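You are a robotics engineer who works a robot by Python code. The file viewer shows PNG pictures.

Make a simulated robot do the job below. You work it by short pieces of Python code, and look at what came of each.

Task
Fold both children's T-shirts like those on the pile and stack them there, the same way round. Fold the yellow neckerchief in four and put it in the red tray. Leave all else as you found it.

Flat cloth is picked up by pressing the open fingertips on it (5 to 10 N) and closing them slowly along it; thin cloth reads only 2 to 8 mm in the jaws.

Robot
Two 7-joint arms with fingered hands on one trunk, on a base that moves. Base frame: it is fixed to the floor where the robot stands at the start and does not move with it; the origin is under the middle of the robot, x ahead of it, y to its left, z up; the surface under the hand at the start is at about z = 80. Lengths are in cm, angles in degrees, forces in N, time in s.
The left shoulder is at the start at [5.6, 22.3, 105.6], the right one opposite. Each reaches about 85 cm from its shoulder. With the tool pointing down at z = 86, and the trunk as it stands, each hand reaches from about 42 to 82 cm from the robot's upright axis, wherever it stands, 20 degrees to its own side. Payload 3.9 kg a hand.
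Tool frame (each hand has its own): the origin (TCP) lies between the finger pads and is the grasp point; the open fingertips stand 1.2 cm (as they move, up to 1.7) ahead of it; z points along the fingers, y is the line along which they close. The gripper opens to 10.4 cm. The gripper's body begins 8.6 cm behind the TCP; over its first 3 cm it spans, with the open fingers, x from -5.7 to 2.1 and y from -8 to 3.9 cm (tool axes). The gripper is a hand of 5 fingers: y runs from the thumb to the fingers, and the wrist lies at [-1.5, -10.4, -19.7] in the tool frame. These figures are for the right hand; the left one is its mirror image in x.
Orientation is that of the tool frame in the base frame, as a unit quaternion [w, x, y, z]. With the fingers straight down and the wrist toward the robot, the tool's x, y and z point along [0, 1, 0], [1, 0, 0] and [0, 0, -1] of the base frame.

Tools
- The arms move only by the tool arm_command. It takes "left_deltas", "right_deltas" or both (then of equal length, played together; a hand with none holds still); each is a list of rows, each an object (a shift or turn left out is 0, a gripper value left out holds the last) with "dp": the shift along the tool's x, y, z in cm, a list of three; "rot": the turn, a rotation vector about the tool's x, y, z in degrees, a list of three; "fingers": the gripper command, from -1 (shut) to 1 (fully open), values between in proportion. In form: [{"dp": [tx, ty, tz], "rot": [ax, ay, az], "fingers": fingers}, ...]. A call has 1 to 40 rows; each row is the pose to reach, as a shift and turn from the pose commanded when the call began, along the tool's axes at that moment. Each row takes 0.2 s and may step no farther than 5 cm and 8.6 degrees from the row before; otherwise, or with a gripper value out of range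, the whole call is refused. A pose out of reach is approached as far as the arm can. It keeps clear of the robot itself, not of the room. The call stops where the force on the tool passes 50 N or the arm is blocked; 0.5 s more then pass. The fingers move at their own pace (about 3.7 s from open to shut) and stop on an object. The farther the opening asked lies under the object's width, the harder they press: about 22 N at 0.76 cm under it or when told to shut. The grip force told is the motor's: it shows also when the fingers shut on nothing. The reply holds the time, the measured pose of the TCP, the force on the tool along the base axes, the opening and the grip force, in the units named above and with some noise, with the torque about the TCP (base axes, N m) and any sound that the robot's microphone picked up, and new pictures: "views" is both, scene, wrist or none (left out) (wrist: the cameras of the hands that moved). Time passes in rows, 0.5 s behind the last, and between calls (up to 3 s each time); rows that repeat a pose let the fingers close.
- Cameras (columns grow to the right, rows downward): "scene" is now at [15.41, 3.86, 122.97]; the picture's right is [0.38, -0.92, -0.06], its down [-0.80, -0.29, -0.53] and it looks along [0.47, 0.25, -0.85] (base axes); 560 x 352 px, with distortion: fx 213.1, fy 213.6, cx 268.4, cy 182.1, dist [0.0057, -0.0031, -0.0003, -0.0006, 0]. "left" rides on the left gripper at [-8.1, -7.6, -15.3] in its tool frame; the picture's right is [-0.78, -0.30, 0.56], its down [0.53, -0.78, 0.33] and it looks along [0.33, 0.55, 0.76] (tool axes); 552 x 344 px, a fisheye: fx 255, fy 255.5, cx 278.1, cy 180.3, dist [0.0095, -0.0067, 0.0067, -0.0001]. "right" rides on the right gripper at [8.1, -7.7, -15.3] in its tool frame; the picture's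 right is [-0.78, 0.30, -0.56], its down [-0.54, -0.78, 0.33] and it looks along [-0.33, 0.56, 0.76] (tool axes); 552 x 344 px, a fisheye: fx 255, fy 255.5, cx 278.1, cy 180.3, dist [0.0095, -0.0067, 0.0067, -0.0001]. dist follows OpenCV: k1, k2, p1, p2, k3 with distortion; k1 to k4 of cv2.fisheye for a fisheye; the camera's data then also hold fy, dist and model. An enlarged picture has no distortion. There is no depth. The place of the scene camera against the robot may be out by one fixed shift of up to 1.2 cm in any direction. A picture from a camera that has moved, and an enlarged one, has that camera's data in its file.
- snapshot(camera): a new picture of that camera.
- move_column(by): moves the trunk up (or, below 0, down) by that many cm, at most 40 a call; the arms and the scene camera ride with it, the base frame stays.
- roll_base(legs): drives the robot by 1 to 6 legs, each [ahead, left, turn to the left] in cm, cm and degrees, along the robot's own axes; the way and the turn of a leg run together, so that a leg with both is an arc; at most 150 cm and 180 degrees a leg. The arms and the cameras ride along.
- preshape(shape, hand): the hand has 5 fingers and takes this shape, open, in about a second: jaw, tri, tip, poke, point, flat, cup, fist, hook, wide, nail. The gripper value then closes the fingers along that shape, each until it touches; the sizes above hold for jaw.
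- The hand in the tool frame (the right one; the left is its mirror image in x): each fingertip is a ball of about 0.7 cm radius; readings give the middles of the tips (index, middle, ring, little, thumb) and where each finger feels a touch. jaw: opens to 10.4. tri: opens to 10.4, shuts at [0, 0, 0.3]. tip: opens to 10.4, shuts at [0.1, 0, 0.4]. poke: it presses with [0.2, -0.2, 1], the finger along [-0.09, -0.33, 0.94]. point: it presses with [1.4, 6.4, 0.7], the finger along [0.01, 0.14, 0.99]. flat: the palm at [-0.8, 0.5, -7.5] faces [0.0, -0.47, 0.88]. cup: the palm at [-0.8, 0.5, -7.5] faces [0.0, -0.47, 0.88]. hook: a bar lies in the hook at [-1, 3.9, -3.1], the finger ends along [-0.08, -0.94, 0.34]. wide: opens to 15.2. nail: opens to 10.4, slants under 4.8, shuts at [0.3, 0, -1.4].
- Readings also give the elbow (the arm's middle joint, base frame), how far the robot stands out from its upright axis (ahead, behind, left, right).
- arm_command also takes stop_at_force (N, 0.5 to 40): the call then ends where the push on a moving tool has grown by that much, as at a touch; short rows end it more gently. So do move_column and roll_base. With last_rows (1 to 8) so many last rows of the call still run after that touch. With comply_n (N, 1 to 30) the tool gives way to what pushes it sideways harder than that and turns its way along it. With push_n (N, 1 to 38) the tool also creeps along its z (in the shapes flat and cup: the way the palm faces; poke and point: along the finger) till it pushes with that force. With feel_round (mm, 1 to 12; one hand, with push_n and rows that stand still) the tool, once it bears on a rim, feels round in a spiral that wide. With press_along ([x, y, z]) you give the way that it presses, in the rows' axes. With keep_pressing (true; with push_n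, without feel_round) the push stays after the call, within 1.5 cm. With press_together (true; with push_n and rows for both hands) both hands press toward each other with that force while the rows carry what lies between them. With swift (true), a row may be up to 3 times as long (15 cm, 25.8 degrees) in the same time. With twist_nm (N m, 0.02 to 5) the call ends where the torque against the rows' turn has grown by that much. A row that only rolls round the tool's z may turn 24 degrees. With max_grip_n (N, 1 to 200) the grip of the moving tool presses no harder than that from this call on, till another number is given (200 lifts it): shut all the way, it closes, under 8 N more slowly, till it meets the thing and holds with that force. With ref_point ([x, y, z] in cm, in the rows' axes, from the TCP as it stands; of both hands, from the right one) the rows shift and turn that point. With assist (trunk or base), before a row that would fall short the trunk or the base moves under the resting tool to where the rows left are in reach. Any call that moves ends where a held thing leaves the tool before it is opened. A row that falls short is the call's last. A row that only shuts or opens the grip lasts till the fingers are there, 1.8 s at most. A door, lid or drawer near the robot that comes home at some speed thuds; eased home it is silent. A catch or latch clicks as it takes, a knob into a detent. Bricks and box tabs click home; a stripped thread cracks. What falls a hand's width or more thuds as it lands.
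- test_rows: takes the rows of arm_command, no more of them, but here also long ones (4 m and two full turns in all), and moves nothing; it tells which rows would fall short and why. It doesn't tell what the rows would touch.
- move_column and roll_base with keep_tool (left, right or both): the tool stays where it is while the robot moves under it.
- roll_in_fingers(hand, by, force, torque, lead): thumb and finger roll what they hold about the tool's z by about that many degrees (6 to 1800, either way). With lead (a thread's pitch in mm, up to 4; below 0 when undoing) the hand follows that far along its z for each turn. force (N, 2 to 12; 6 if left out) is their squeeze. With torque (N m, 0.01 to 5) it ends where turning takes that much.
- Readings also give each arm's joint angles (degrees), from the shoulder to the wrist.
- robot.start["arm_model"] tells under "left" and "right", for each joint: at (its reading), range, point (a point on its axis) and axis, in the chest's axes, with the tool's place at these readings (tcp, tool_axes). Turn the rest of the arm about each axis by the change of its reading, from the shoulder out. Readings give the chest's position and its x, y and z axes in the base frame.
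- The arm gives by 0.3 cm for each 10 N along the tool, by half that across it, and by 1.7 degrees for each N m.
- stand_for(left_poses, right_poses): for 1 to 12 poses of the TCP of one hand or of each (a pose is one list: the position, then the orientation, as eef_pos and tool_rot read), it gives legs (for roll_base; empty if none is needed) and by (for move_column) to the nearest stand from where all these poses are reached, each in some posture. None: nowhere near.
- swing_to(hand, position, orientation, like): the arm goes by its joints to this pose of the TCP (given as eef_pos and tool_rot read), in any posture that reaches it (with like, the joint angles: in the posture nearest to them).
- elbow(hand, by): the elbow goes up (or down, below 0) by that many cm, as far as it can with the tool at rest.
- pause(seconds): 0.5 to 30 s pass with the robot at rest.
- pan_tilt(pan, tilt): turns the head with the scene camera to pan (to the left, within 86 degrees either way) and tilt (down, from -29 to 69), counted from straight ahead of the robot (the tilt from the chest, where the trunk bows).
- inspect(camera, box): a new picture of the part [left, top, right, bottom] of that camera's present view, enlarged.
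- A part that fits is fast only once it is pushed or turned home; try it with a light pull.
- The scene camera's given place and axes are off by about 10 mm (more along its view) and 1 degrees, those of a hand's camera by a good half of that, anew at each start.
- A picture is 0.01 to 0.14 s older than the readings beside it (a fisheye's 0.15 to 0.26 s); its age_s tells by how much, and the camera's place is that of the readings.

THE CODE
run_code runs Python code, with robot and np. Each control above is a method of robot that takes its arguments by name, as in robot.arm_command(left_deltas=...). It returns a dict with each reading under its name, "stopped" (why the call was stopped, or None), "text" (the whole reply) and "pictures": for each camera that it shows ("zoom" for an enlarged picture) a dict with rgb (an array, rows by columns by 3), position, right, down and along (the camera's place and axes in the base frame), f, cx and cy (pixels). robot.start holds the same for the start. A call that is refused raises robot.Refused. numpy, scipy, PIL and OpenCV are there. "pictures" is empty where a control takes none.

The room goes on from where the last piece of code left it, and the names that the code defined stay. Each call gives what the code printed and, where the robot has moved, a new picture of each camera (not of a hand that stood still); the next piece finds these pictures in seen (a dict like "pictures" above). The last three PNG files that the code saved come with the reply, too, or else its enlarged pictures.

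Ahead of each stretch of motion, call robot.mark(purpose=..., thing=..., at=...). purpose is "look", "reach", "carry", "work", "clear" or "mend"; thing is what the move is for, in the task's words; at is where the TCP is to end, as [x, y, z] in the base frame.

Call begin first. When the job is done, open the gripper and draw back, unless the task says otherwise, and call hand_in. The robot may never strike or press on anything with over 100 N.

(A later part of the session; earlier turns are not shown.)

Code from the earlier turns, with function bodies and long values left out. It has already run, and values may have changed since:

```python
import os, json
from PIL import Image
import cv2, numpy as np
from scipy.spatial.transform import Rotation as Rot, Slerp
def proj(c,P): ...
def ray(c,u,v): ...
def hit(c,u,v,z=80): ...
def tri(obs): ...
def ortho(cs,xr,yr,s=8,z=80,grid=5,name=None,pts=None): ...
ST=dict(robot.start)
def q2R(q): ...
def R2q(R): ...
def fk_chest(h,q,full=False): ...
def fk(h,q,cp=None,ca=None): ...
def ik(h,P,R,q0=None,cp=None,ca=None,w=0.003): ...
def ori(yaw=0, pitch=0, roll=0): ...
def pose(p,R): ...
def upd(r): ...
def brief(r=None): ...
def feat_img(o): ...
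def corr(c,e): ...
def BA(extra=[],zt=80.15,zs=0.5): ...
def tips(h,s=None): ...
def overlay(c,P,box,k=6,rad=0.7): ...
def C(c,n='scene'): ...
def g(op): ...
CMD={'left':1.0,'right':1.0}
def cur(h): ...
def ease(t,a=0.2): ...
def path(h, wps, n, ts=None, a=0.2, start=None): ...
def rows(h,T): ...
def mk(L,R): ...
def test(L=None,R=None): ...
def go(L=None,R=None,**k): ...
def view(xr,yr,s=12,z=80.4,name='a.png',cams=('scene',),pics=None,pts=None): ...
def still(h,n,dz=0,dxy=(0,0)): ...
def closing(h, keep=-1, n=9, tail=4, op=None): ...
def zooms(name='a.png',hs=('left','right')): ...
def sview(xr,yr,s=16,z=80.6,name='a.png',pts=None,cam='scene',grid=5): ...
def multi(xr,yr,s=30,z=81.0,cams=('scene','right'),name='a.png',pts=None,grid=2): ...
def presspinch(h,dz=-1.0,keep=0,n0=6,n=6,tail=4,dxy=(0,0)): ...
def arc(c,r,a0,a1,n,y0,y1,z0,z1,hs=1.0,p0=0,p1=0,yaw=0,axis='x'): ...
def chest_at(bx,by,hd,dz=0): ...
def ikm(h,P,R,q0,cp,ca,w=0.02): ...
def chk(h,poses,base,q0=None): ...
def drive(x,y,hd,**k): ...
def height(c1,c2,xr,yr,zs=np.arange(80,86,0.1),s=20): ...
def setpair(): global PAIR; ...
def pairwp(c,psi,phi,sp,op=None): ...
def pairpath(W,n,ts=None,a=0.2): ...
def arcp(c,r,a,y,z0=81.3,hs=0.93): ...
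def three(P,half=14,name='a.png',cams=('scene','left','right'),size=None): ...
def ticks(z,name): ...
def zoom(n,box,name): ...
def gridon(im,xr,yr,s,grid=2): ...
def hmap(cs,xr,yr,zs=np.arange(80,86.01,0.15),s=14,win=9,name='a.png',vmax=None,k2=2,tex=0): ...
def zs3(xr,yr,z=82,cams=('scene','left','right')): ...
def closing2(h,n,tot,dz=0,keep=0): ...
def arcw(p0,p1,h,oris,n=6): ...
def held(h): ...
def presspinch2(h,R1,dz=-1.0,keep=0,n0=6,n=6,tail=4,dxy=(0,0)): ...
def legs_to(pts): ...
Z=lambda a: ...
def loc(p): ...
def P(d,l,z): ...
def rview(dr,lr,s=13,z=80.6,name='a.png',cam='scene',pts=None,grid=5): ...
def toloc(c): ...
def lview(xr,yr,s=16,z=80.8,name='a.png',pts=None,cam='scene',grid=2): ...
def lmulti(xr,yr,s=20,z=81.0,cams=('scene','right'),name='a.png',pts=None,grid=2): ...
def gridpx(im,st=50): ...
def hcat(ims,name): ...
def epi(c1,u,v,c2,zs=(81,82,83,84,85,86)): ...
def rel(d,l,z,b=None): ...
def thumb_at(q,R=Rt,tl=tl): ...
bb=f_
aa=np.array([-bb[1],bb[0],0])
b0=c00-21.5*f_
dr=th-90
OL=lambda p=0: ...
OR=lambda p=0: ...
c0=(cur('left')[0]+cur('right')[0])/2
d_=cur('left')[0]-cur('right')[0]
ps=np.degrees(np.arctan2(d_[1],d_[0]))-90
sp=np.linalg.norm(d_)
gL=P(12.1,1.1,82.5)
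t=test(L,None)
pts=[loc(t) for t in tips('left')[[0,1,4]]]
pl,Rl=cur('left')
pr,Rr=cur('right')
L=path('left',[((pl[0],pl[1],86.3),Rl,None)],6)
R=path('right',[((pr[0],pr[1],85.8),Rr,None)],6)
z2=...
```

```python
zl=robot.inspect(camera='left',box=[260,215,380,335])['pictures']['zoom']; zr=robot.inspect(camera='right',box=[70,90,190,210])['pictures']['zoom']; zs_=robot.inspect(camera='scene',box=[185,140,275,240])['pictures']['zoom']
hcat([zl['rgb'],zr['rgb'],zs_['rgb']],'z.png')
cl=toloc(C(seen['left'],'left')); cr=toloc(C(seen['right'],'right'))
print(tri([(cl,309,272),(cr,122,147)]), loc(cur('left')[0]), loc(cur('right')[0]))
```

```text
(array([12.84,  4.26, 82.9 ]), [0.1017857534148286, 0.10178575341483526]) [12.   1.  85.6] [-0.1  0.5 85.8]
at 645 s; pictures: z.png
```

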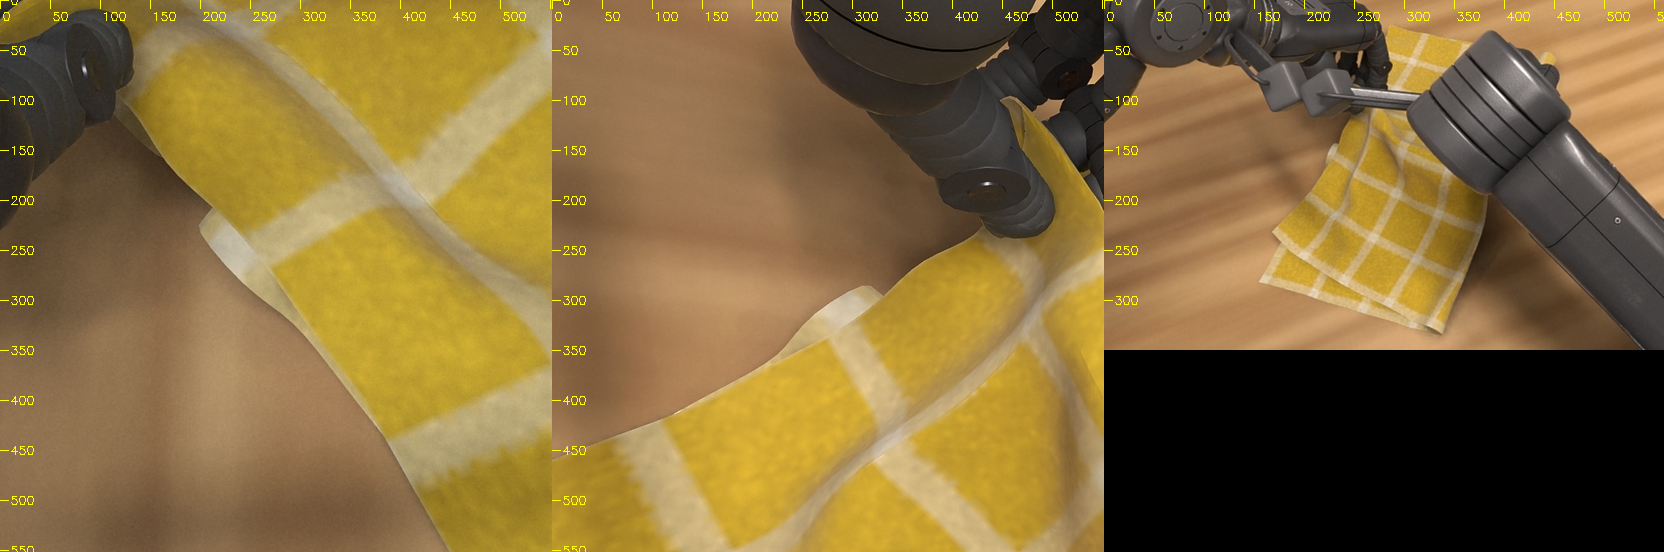

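```python
robot.mark(purpose='mend',thing='yellow neckerchief: lay the half flat again',at=list(np.round(P(12.3,2.5,81.4),1)))
pl,Rl=cur('left'); pr,Rr=cur('right')
L=path('left',[((pl[0],pl[1],81.9),Rl,None)],5); R=path('right',[((pr[0],pr[1],81.9),Rr,None)],5)
r=go(L,R)
pl,Rl=cur('left'); pr,Rr=cur('right')
L=still('left',3,dz=-0.5); R=still('right',3,dz=-0.5)
for i in range(1,13):
    s=min(1,i/11); L.append((pl+s*(1.5*aa-0.5*bb)+[0,0,-0.5],Rl,g(0.5+4.6*s))); R.append((pr+s*(0.3*aa+0.4*bb)+[0,0,-0.5],Rr,g(0.4+3.2*s)))
print(test(L,R)[:80])
r=go(L,R,push_n=4)
lmulti((-8,20),(-22,22),s=15,z=80.5,cams=('scene','left','right'),name='c.png')
```

```text
t 646.6 stopped: None
l [47.51, 76.32, 81.84] F [-0.2, -0.4, 0.6] op 0.53 g 22.0 q [35.4, 34.7, -44.6, 91.6, 53.0, -56.7, -6.0] el [29.2, 113.2, 99.8]
r [38.75, 67.95, 81.91] F [0.0, -0.2, 0.2] op 0.37 g 22.2 q [24.5, -0.7, -46.7, 94.4, -12.9, -85.6, 52.5] el [1.6, 59.6, 92.4]
left max step 0.25 0.0
right max step 0.25 0.0
every row is in reach
left fingertips at the last pose, as now bent (base frame): [[46.0, 75.8, 81.0], [47.5, 76.8, 81.1], [48.9, 77.8, 81.3], [50.4, 78.3, 82.4], [45.9, 77.3, 81.4]]
right fingertips at the last pose, as now bent (base frame): [[40.1, 68.7, 81.1], [39.0, 67.1, 81.1], [37.8, 65.9, 81.3], [37.1, 64.5, 82.5], [39.4, 68.4, 81.6]]
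every row is in reach
left fingertips at the last pose, as now bent (base frame)
t 650.2 stopped: None
l [46.16, 77.2, 81.39] F [-0.3, 0.6, 4.1] op 4.6 g 0.0 q [33.2, 36.2, -44.5, 94.6, 51.8, -56.4, -4.4] el [28.5, 114.3, 99.5]
r [38.78, 68.51, 81.35] F [0.2, -1.0, 3.6] op 3.7 g 6.2 q [24.2, -1.3, -47.0, 93.2, -13.5, -84.8, 53.1] el [1.6, 60.0, 92.3]
at 651 s; pictures: scene, right, left, c.png
```

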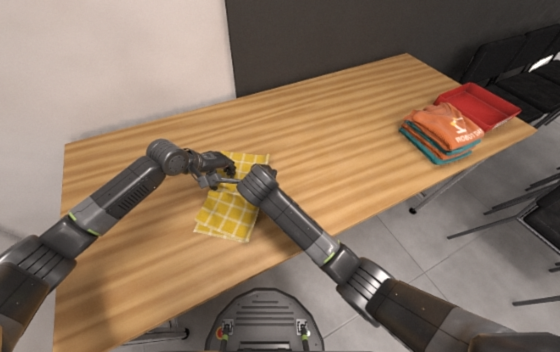

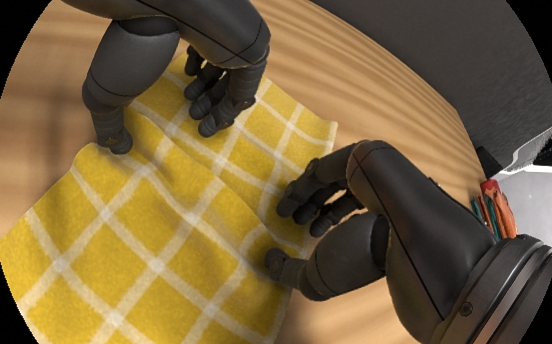

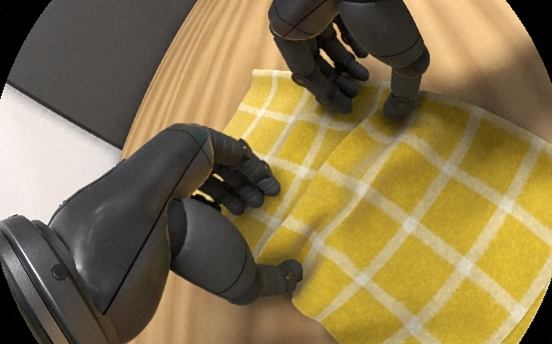

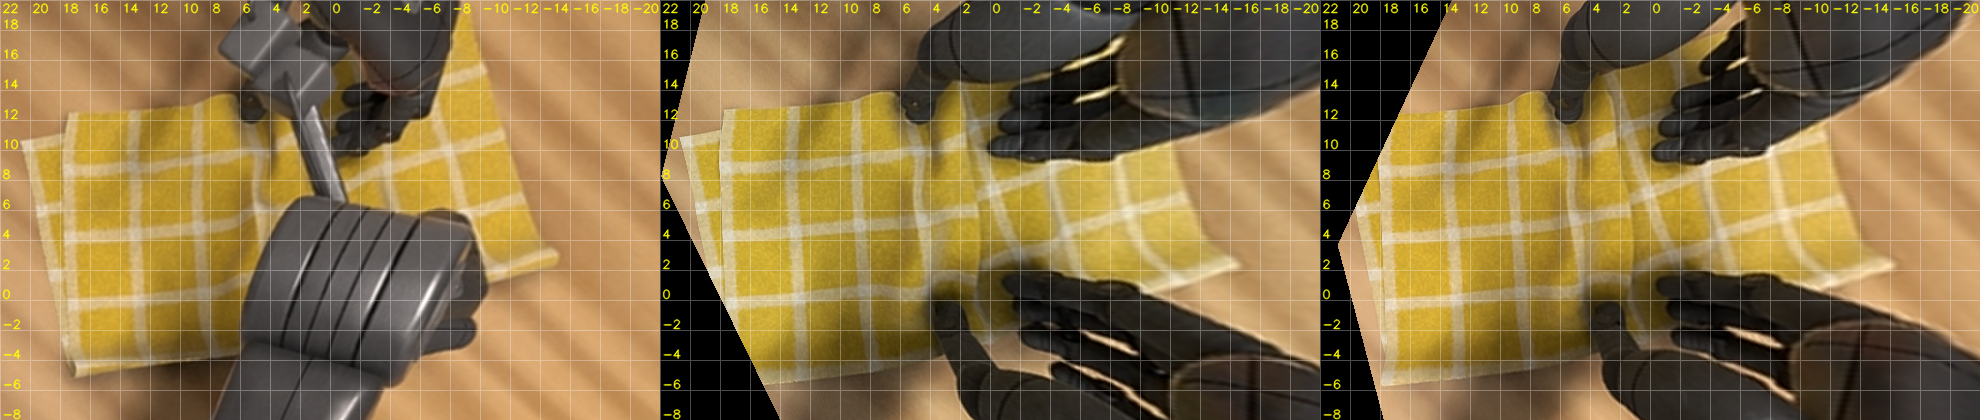

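```python
robot.mark(purpose='reach',thing='yellow neckerchief, corners of the near end',at=list(np.round(P(10,18,82.5),1)))
pl,Rl=cur('left'); pr,Rr=cur('right')
L=path('left',[(pl+[0,0,2.5]+0.3*bb,Rl,None),(P(13,14,90),ori(dr-20,4,-5),2.8)],10); R=path('right',[(pr+[0,0,2.5]-0.5*bb,Rr,None),(P(-4.5,14,90),ori(dr+22,8,5),2.8)],10)
t=test(L,R); print(t[:300])
r=go(L,R)
cs3=lmulti((-8,24),(-22,24),s=14,z=80.5,cams=('scene','left','right'),name='c.png')
lview((-8,24),(-22,24),s=24,z=80.5,cam='scene',name='d.png')
```

```text
left max step 2.59 0.7
right max step 2.96 1.2
every row is in reach
left fingertips at the last pose, as now bent (base frame): [[40.2, 83.4, 89.6], [41.8, 84.0, 89.5], [43.4, 84.6, 89.7], [44.8, 85.1, 90.8], [38.4, 89.9, 89.2]]
right fingertips at the last pose, as now bent (base frame): [[28.8, 74.7, 89.7], [28.2, 73.1, 89.7], [27.0, 71.9, 89.7], [26.4, 70.4, 90.9], [24.9, 76.0, 89.3]]
every row is in reach
left fingertips at the last pose, as now bent (base frame): [[40.2, 83.4, 89.6], [41.8, 84.0, 89.5], [43.4, 84.6, 89.7], [44.8, 85.1, 90.8], [38.4, 89.9, 89.2]]
right fingertips at the last pose, as now bent (base frame): [[28.8, 74.7, 89.7], [28.2, 73.1, 89.7], [27.0, 71.9, 89
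t 654.0 stopped: None
l [39.59, 86.6, 89.78] F [0.1, -0.2, 0.0] op 2.9 g 0.1 q [21.9, 58.9, -33.2, 120.4, 66.1, -56.0, -0.2] el [25.3, 126.0, 105.7]
r [26.61, 75.04, 89.78] F [0.0, -0.4, -1.1] op 2.85 g 0.1 q [13.3, 1.9, -59.6, 125.7, -25.8, -102.0, 52.8] el [-4.7, 61.1, 90.0]
at 654 s; pictures: scene, right, left, c.png, d.png
```

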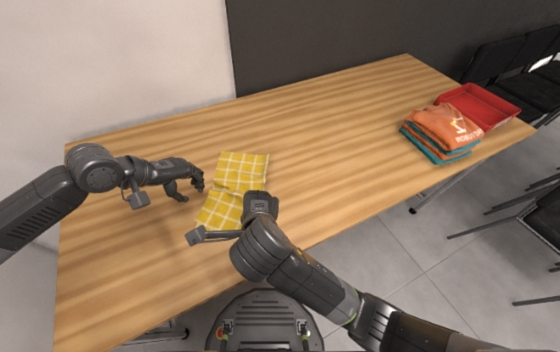

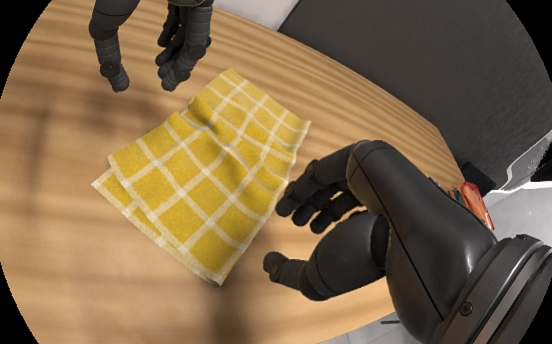

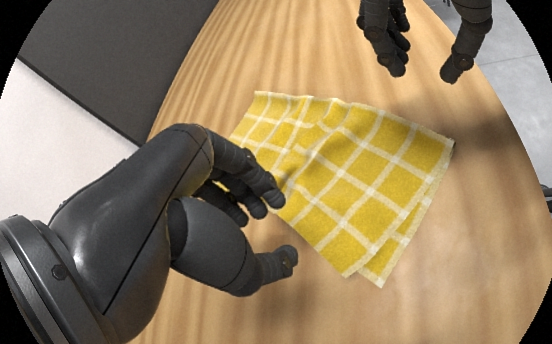

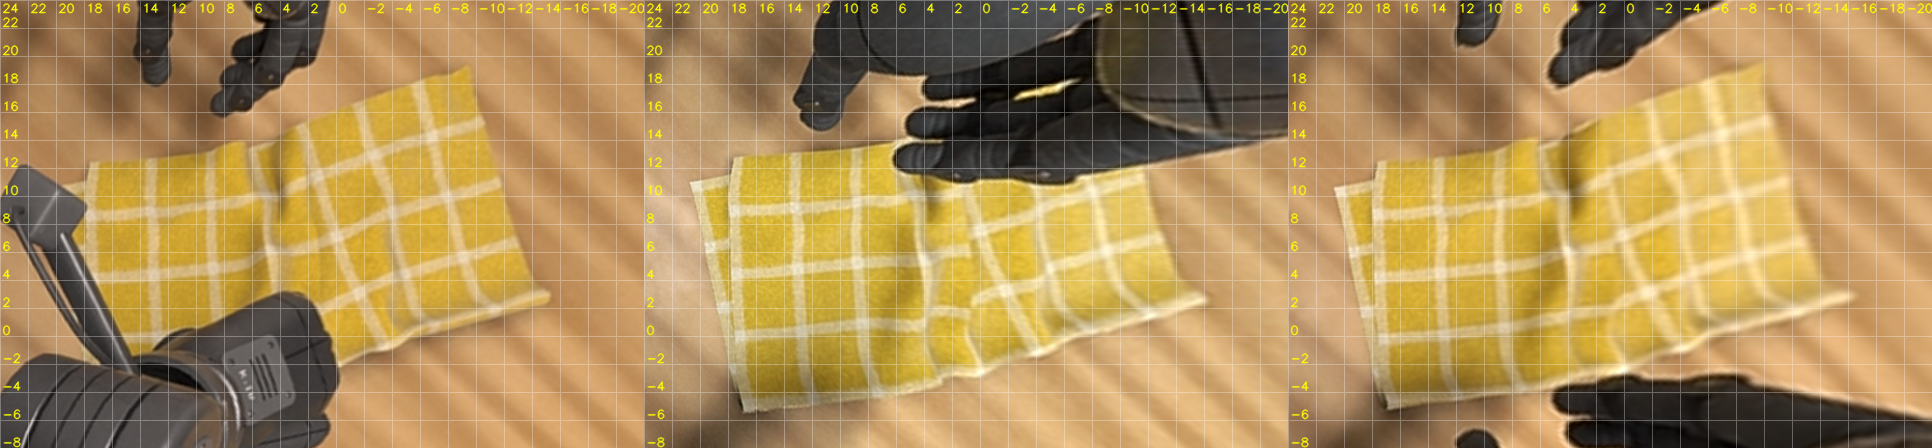

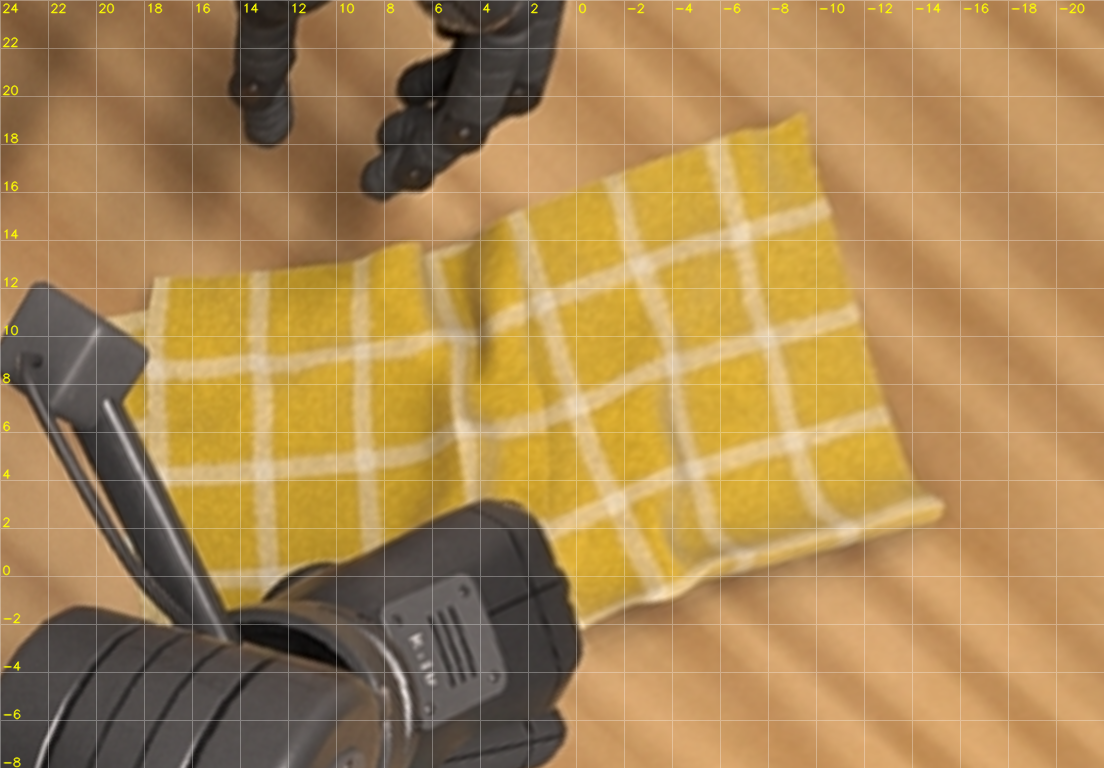

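```python
from PIL import Image
for cam in ['scene','left','right']:
    r=robot.snapshot(camera=cam)
    im=Image.fromarray(r['pictures'][cam]['rgb']); im=im.resize((im.width*2,im.height*2),Image.LANCZOS); im.save(cam+'_s.png')
brief(r)
```

```text
t 654.0 stopped: None
l [39.59, 86.6, 89.78] F [0.1, -0.2, 0.0] op 2.9 g 0.1 q [21.9, 58.9, -33.2, 120.4, 66.1, -56.0, -0.2] el [25.3, 126.0, 105.7]
r [26.61, 75.04, 89.78] F [0.0, -0.4, -1.1] op 2.85 g 0.1 q [13.3, 1.9, -59.6, 125.7, -25.8, -102.0, 52.8] el [-4.7, 61.1, 90.0]
at 654 s; pictures: scene_s.png, left_s.png, right_s.png
```

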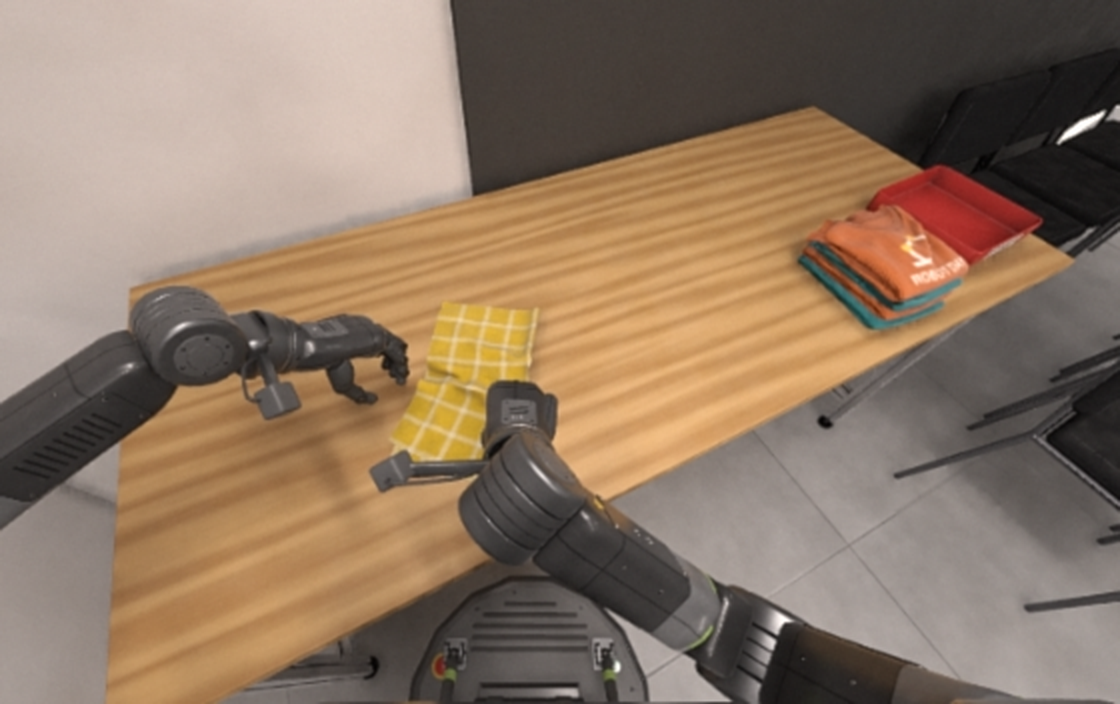

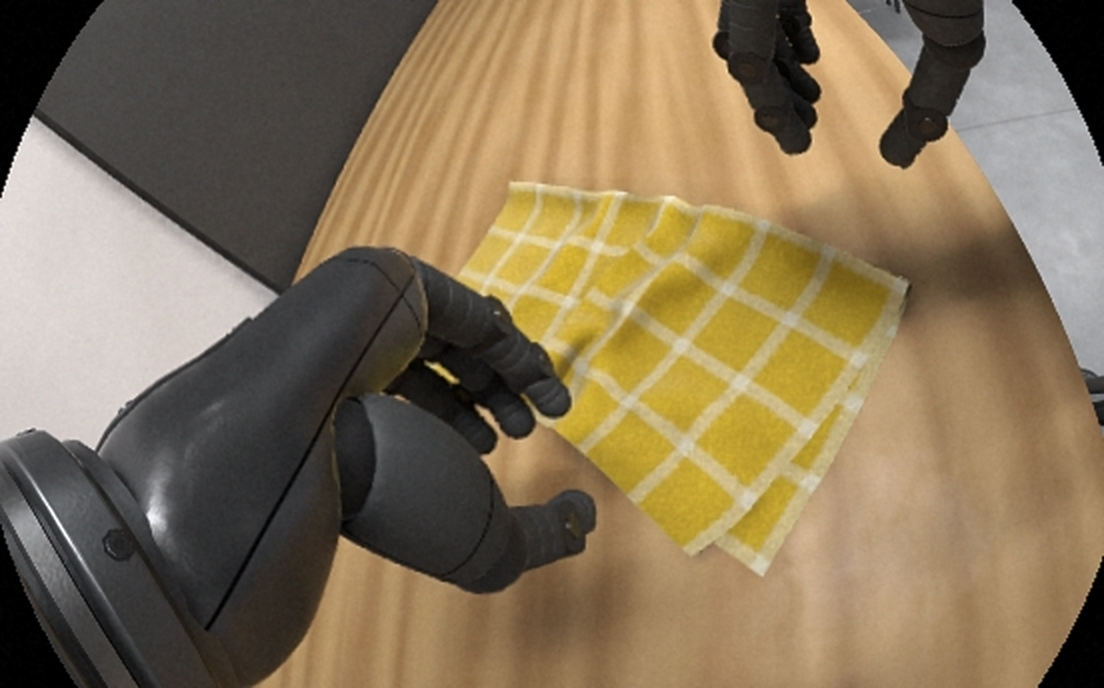

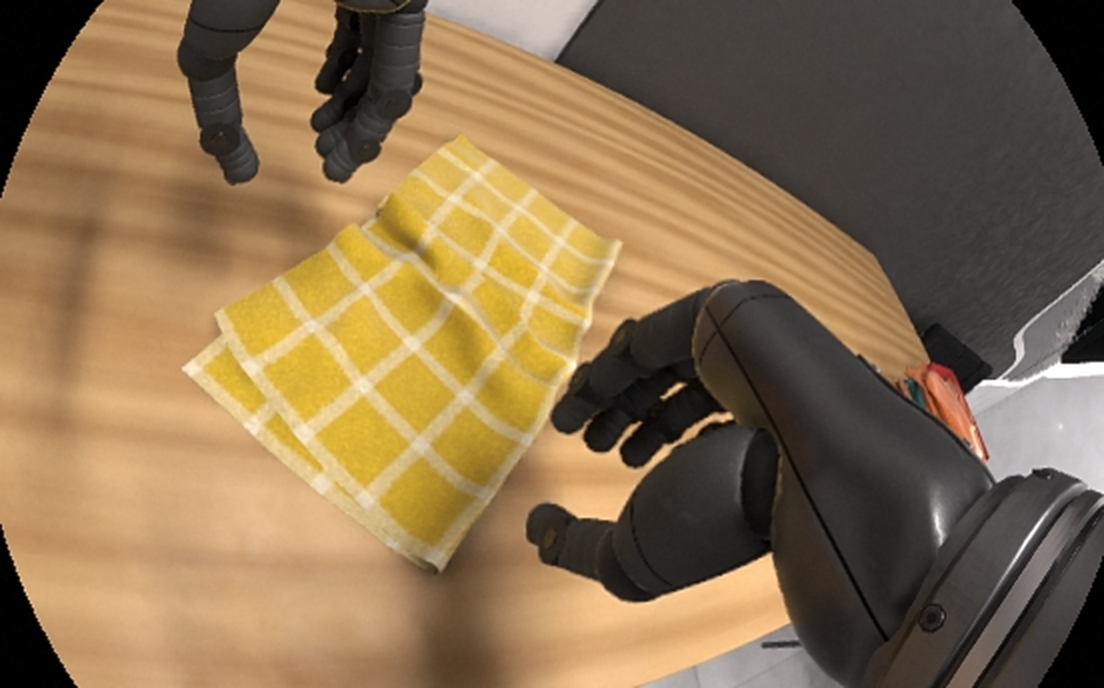

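```python
cs=lmulti((-10,24),(-18,26),s=16,z=80.7,cams=('scene','left','right'),name='a.png',grid=2)
print(aa,bb,b0,dr)
for h in ('left','right'):
    print(h,np.round([loc(t) for t in tips(h)],1))
```

```text
[-0.66  0.75  0.  ] [0.75 0.66 0.  ] [39.18 67.6   0.  ] -48.4105900992316
left [[11.7 12.1 89.6]
 [13.2 11.6 89.5]
 [14.8 10.9 89.7]
 [16.2 10.3 90.8]
 [13.7 16.  89.3]]
right [[-3.1 12.2 89.8]
 [-4.6 11.4 89.6]
 [-6.2 10.9 89.9]
 [-7.7 10.1 90.9]
 [-5.2 15.9 89.2]]
at 654 s; pictures: none, as the robot has not moved
```

View a.png

```text
The path a.png is not an absolute path, it should start with `/`. Maybe you meant /a.png?
```

```python
import os
print(os.getcwd(), os.listdir('.'))
im=Image.open('a.png'); im.save('b.png')
```

```text
/workdir/runs/start0 ['scene_s.png', 'now.json', '.link', 'z_left.png', 'z_scene.png', 'o_scene.png', '.new', 'a.png', '.mark', 'o_left.png', 'c.png', 's.png', 'left_s.png', '.shown', 'd.png', 'z.png', 'right_s.png', 'printed.txt', 'pics', 'z_right.png', 'o_right.png', 'b.png']
at 654 s; pictures: none, as the robot has not moved
```

View /workdir/runs/start0/a.png

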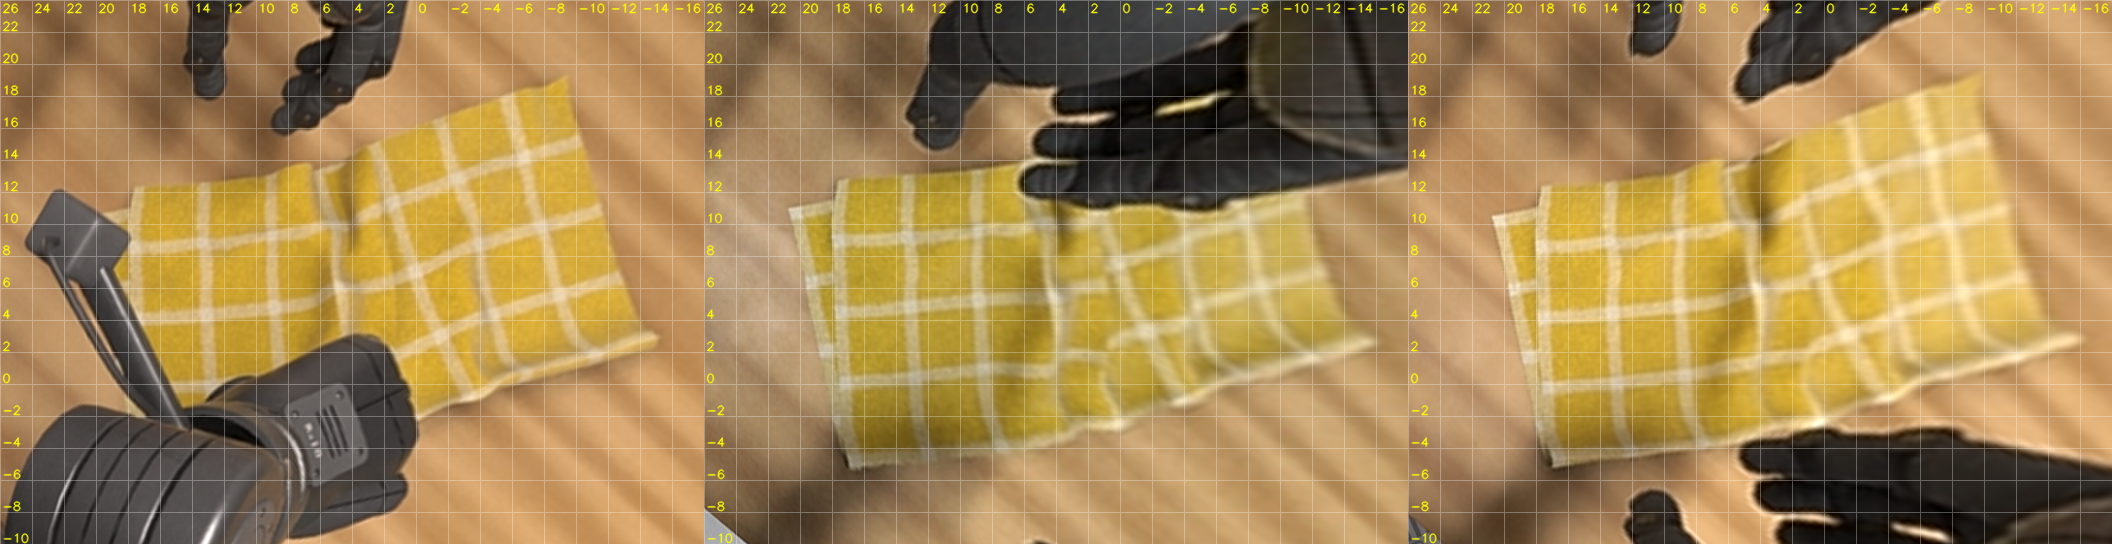

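```python
a=robot.inspect(camera='right',box=[80,55,330,295])['pictures']['zoom']['rgb']
b=robot.inspect(camera='left',box=[220,80,470,295])['pictures']['zoom']['rgb']
c=robot.inspect(camera='scene',box=[185,140,285,240])['pictures']['zoom']['rgb']
print(a.shape,b.shape,c.shape)
Image.fromarray(a).save('za.png'); Image.fromarray(b).save('zb.png'); Image.fromarray(c).save('zc.png')
```

```text
(552, 552, 3) (552, 552, 3) (350, 560, 3)
at 654 s; pictures: za.png, zb.png, zc.png
```

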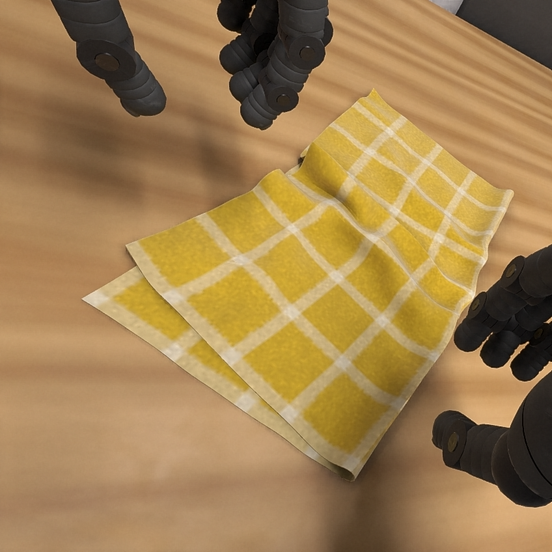

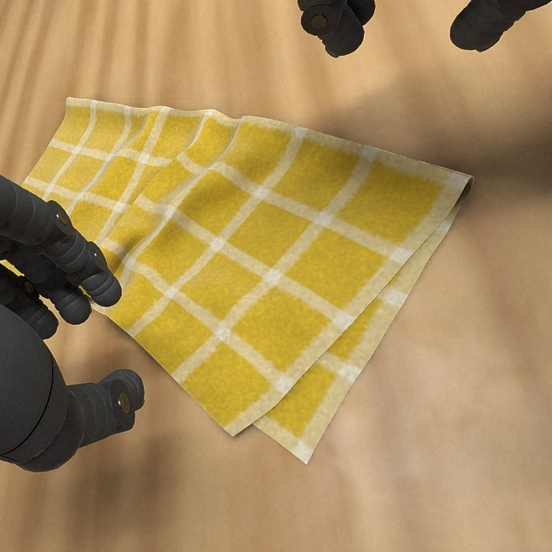

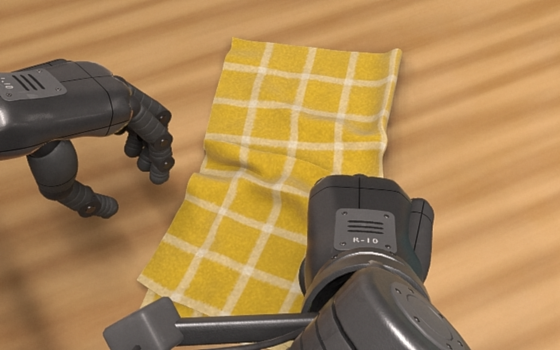

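```python
def tcp_for_thumb(h,R,dl,z,op):
    # TCP such that the thumb tip is at (d,l)
    t=np.array(ST[h+'_fingertips'][4],float).copy(); t[1]-= (op-ST[h+'_opening'])/2
    p=P(dl[0],dl[1],z)-R.apply(t); p[2]=z; return p
for (sl,sr,rl,rr) in [(20,22,-2,2),(22,24,-2,2),(18,20,-3,3)]:
    RL=ori(dr-sl,3,rl); RR=ori(dr+sr,3,rr)
    pL=tcp_for_thumb('left',RL,(9.5,19.2),82.6,3.1); pR=tcp_for_thumb('right',RR,(-4.0,16.2),82.6,2.8)
    print(np.round(loc(pL),1),np.round(loc(pR),1))
    Z=Rot.from_euler('z',16,degrees=True)
    L=path('left',[(pL,RL,3.1),(pL-[0,0,1.4],RL,3.1),(P(7.3,20,85),Z*RL,3.1)],16); R=path('right',[(pR,RR,2.8),(pR-[0,0,1.4],RR,2.8),(P(-4.4,16.6,85),Z*RR,2.8)],16)
    test(L,R)
```

```text
[ 8.7 17.1 82.6] [-3.2 14.2 82.6]
left max step 1.46 3.3
right max step 1.24 2.9
every row is in reach
left fingertips at the last pose, as now bent (base frame): [[32.2, 85.4, 84.7], [33.5, 86.4, 84.6], [34.9, 87.4, 85.0], [36.2, 88.2, 86.1], [30.0, 89.1, 84.5]]
right fingertips at the last pose, as now bent (base frame): [[27.0, 77.3, 84.7], [26.8, 75.6, 84.7], [26.5, 74.1, 85.0], [26.4, 72.4, 86.2], [22.7, 77.5, 84.6]]
[ 8.6 17.1 82.6] [-3.2 14.3 82.6]
left max step 1.47 3.3
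right max step 1.24 2.9
every row is in reach
left fingertips at the last pose, as now bent (base frame): [[32.1, 85.3, 84.7], [33.5, 86.3, 84.6], [34.9, 87.3, 85.0], [36.3, 88.1, 86.1], [30.1, 89.2, 84.5]]
right fingertips at the last pose, as now bent (base frame): [[27.0, 77.4, 84.7], [26.9, 75.7, 84.7], [26.6, 74.1, 85.0], [26.5, 72.5, 86.2], [22.7, 77.4, 84.6]]
[ 8.8 17.  82.6] [-3.3 14.2 82.6]
left max step 1.46 3.3
right max step 1.24 2.9
every row is in reach
left fingertips at the last pose, as now bent (base frame): [[32.2, 85.4, 84.7], [33.6, 86.5, 84.6], [34.9, 87.5, 84.9], [36.2, 88.4, 86.0], [30.0, 89.1, 84.5]]
right fingertips at the last pose, as now bent (base frame): [[27.0, 77.3, 84.7], [26.8, 75.6, 84.7], [26.4, 74.0, 85.0], [26.2, 72.4, 86.1], [22.7, 77.6, 84.6]]
at 654 s; pictures: scene
```

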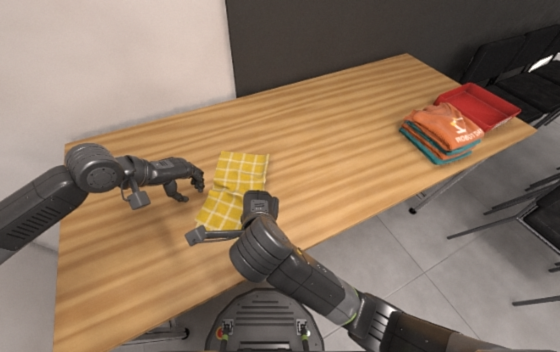

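```python
RL=ori(dr-20,3,-2); RR=ori(dr+22,3,2)
pL=tcp_for_thumb('left',RL,(9.5,19.2),82.5,3.1); pR=tcp_for_thumb('right',RR,(-4.0,16.2),82.5,2.8)
print('cam dist',np.linalg.norm(pL+RL.apply([-8.1,-7.6,-15.3])-pR-RR.apply([8.1,-7.7,-15.3])))
robot.mark(purpose='reach',thing='yellow neckerchief',at=[float(x) for x in pL])
L=path('left',[(pL+[0,0,2.5]+0.6*bb-0.4*aa,RL,3.1),(pL,RL,3.1)],9); R=path('right',[(pR+[0,0,2.5],RR,2.8),(pR,RR,2.8)],9)
t=test(L,R)
if 'fall short' not in t:
    go(L,R,stop_at_force=6)
    for h in ('left','right'): print(h,np.round([loc(t) for t in tips(h)],1))
    pts=[loc(t)[:2] for h in ('left','right') for t in tips(h)]
    cs=lmulti((-8,16),(8,24),s=26,z=80.5,cams=('left','right'),name='m1.png',grid=2,pts=pts)
    zooms('m2.png')
```

```text
cam dist 4.676283850122669
left max step 1.35 0.7
right max step 1.05 1.3
every row is in reach
left fingertips at the last pose, as now bent (base frame): [[34.6, 84.0, 82.2], [36.2, 84.6, 82.1], [37.8, 85.2, 82.5], [39.3, 85.6, 83.6], [33.5, 88.2, 82.0]]
right fingertips at the last pose, as now bent (base frame): [[29.5, 75.7, 82.2], [28.8, 74.1, 82.2], [28.1, 72.7, 82.5], [27.5, 71.2, 83.7], [25.3, 77.1, 82.1]]
t 658.3 stopped: None
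l [34.34, 86.18, 82.4] F [-0.1, -0.3, 0.3] op 3.13 g 0.1 q [10.8, 54.9, -38.2, 123.7, 45.1, -51.1, 6.9] el [22.0, 126.0, 102.5]
r [27.26, 76.11, 82.55] F [-0.2, -0.2, -0.7] op 2.85 g 0.1 q [11.4, 1.9, -59.9, 113.7, -24.0, -95.2, 56.3] el [-5.7, 61.6, 89.7]
left [[ 7.4 15.3 82.1]
 [ 8.9 14.7 82.1]
 [10.6 14.1 82.4]
 [12.  13.4 83.6]
 [ 9.4 19.2 82. ]]
right [[-1.9 12.6 82.4]
 [-3.4 11.8 82.3]
 [-4.9 11.3 82.6]
 [-6.4 10.4 83.7]
 [-4.  16.3 82.1]]
at 658 s; pictures: scene, right, left, m1.png, m2.png
```

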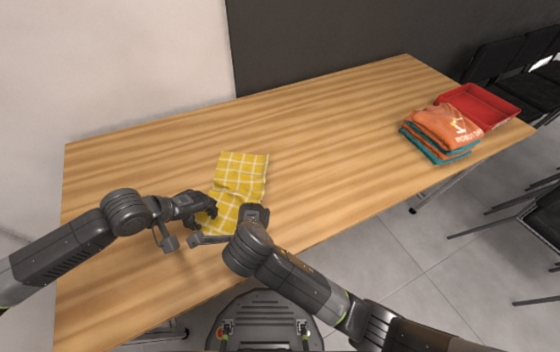

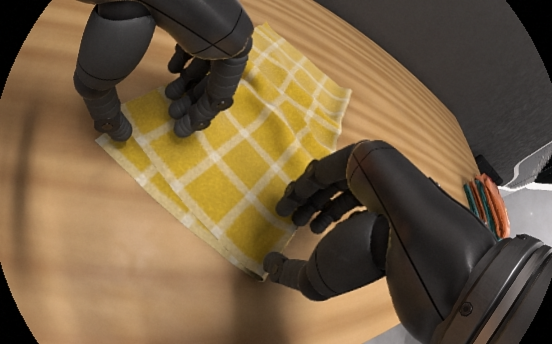

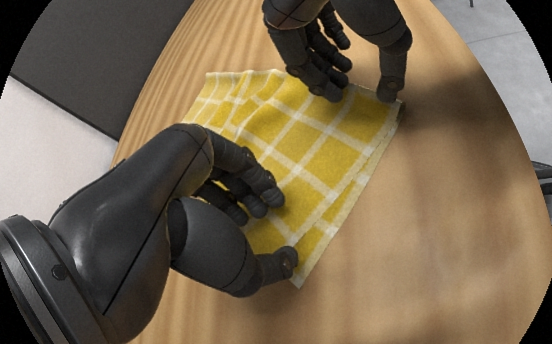

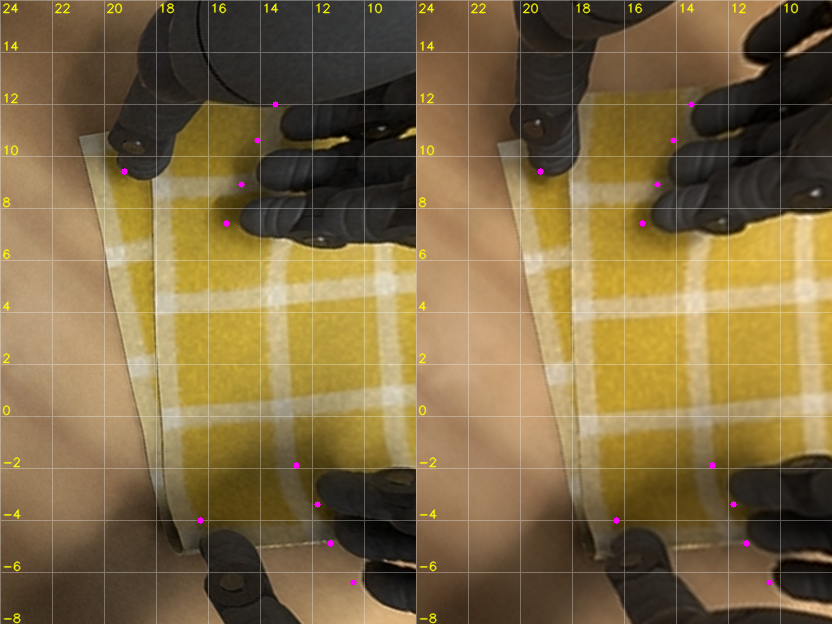

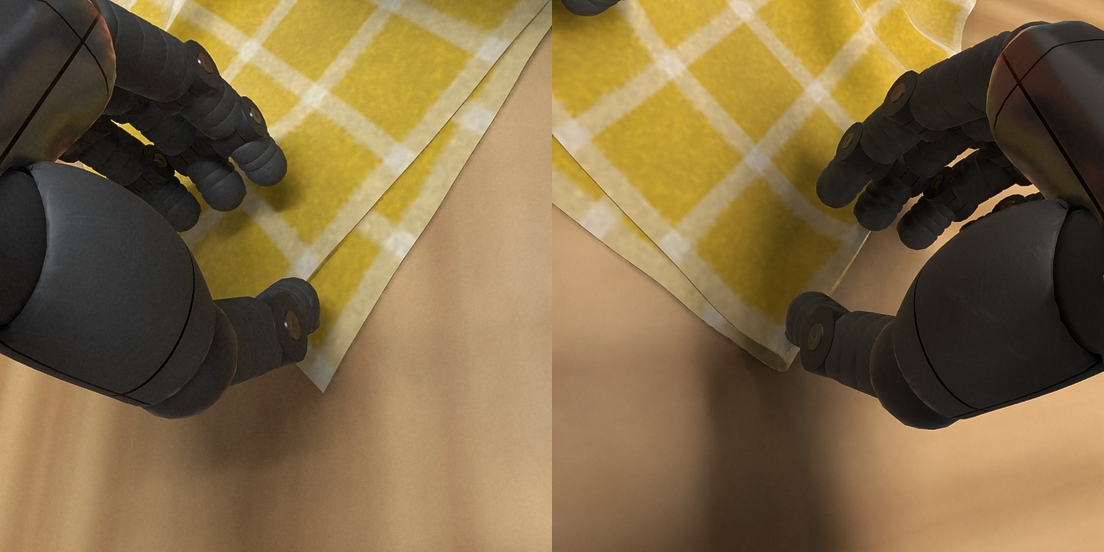

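```python
robot.mark(purpose='work',thing='yellow neckerchief',at=[float(x) for x in cur('left')[0]-[0,0,1.2]])
L=presspinch('left',dz=-1.0,keep=0.7,n0=6,n=9,tail=4,dxy=(0.15*aa)[:2]); R=presspinch('right',dz=-1.1,keep=0.0,n0=6,n=9,tail=4,dxy=(0.4*aa)[:2])
r=go(L,R,push_n=7)
print(r['text'][:900])
zooms('m2.png')
```

```text
t 662.7 stopped: None
l [34.66, 85.31, 81.24] F [0.3, 0.2, 7.8] op 0.35 g 22.3 q [11.3, 52.6, -39.3, 121.2, 43.8, -50.3, 6.0] el [22.0, 125.1, 101.5]
r [27.1, 76.42, 81.14] F [0.4, -1.5, 7.7] op 0.46 g 21.5 q [10.1, 2.3, -60.5, 111.9, -25.2, -92.3, 57.8] el [-6.4, 61.7, 89.6]
time: 662.7
left_eef_pos: [34.66, 85.31, 81.24]
left_tool_rot: [0.03, 0.981, 0.189, -0.008]
left_wrist_force: [0.3, 0.2, 7.8]
left_mean force: [-0.75, 0.28, 7.71]
left_wrist_torque: [0.0, -0.01, -0.01]
left_opening: 0.35
left_grip_force: 22.3
left_shape: jaw
left_fingertips: [[-0.63, 1.02, 0.44], [1.13, 0.6, 0.24], [2.86, 0.29, -0.01], [4.33, 0.48, -1.27], [-0.21, -0.22, -0.1]]
left_joint angles: [11.3, 52.6, -39.3, 121.2, 43.8, -50.3, 6.0]
left_elbow: [22.0, 125.1, 101.5]
right_eef_pos: [27.1, 76.42, 81.14]
right_tool_rot: [0.016, 0.849, 0.528, 0.032]
right_wrist_force: [0.4, -1.5, 7.7]
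right_mean force: [0.45, -0.83, 7.73]
right_wrist_torque: [-0.02, -0.21, 0.02]
right_opening: 0.46
right_grip_force: 21.5
right_shape: jaw
right_fingertips: [[0.59, 0.92, 0.41], [-1.25, 0.8, 0.28], [-2.77, 0.45, -0.01], [-4.29, 0.58, -1.19], [-0.01, 0.2, -0.08]]
right_joint angles: [10.1, 2.3, -60.5, 111
at 663 s; pictures: scene, right, left, m2.png
```

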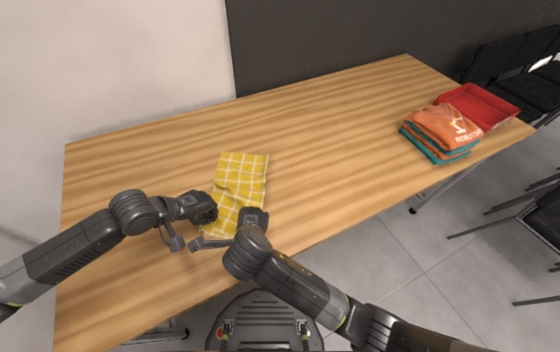

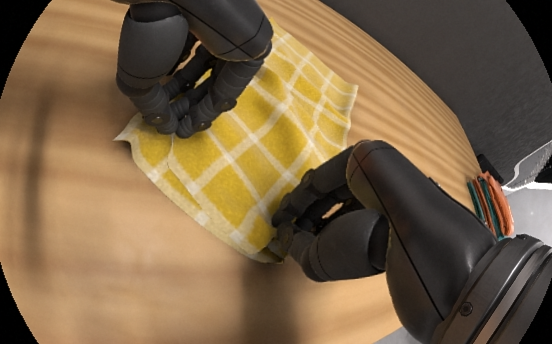

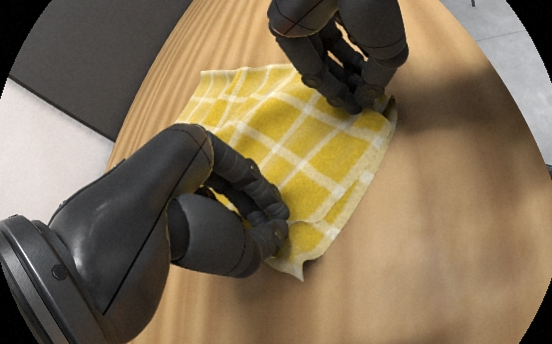

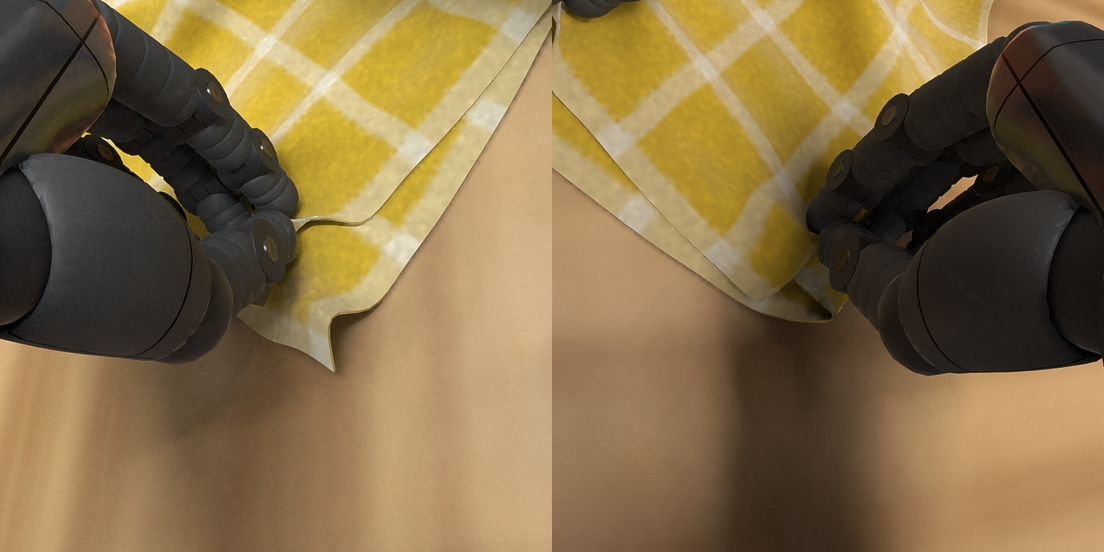

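```python
pL,RL=cur('left'); pR,RR=cur('right')
print(loc(pL),loc(pR))
L=path('left',[(pL+[0,0,3.2]+0.6*aa-0.2*bb,RL,None)],5); R=path('right',[(pR+[0,0,3.2]+0.3*aa-0.1*bb,RR,None)],5)
r=go(L,R)
a=robot.inspect(camera='right',box=[60,70,300,300])['pictures']['zoom']['rgb']
b=robot.inspect(camera='left',box=[200,90,440,320])['pictures']['zoom']['rgb']
Image.fromarray(np.hstack([a,b])).save('m2.png')
```

```text
[ 8.4 16.2 81.2] [-3.2 14.6 81.1]
t 664.1 stopped: None
l [34.09, 85.69, 84.06] F [-0.1, 0.0, 0.1] op 0.09 g 21.6 q [12.3, 54.8, -37.7, 126.0, 45.4, -54.1, 8.6] el [22.5, 125.7, 102.6]
r [26.79, 76.52, 83.98] F [-0.2, -0.3, -1.0] op 0.46 g 21.6 q [11.0, 0.6, -59.9, 115.8, -25.0, -97.7, 54.7] el [-5.6, 62.3, 89.7]
at 664 s; pictures: scene, right, left, m2.png
```

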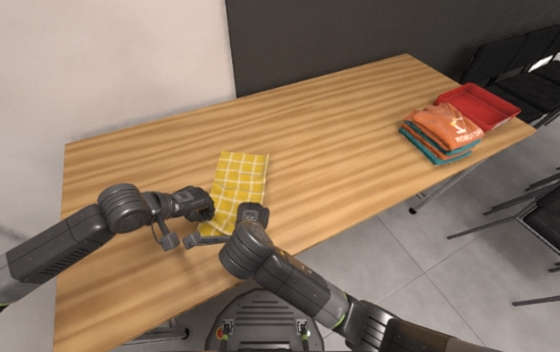

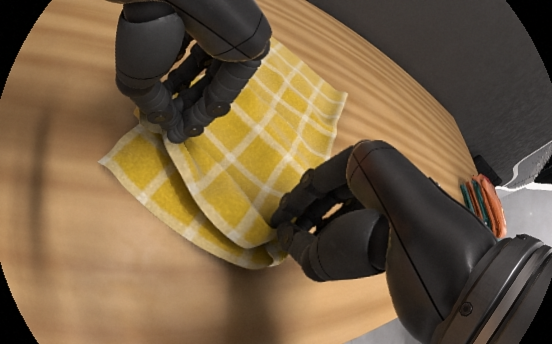

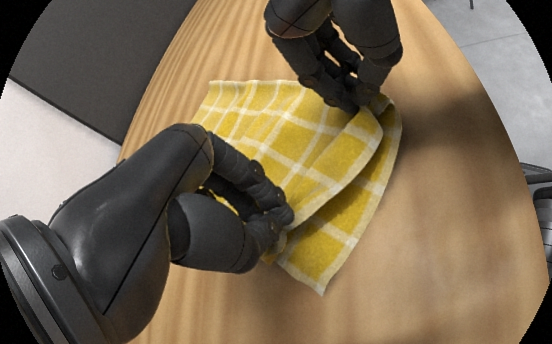

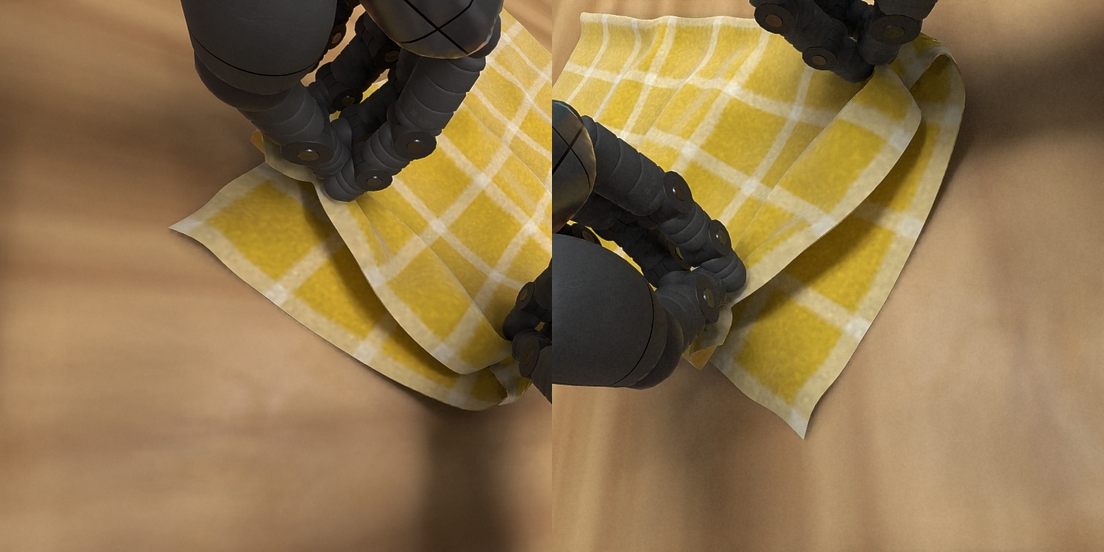

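```python
cs=lmulti((-10,24),(-18,26),s=16,z=80.4,cams=('scene','left','right'),name='m1.png',grid=2)
for h in ('left','right'): print(h,np.round(loc(cur(h)[0]),1))
a=robot.inspect(camera='scene',box=[195,140,285,200])['pictures']['zoom']['rgb']; Image.fromarray(a).save('m2.png')
```

```text
left [ 8.2 16.9 84.1]
right [-3.3 14.9 84. ]
at 665 s; pictures: m2.png
```

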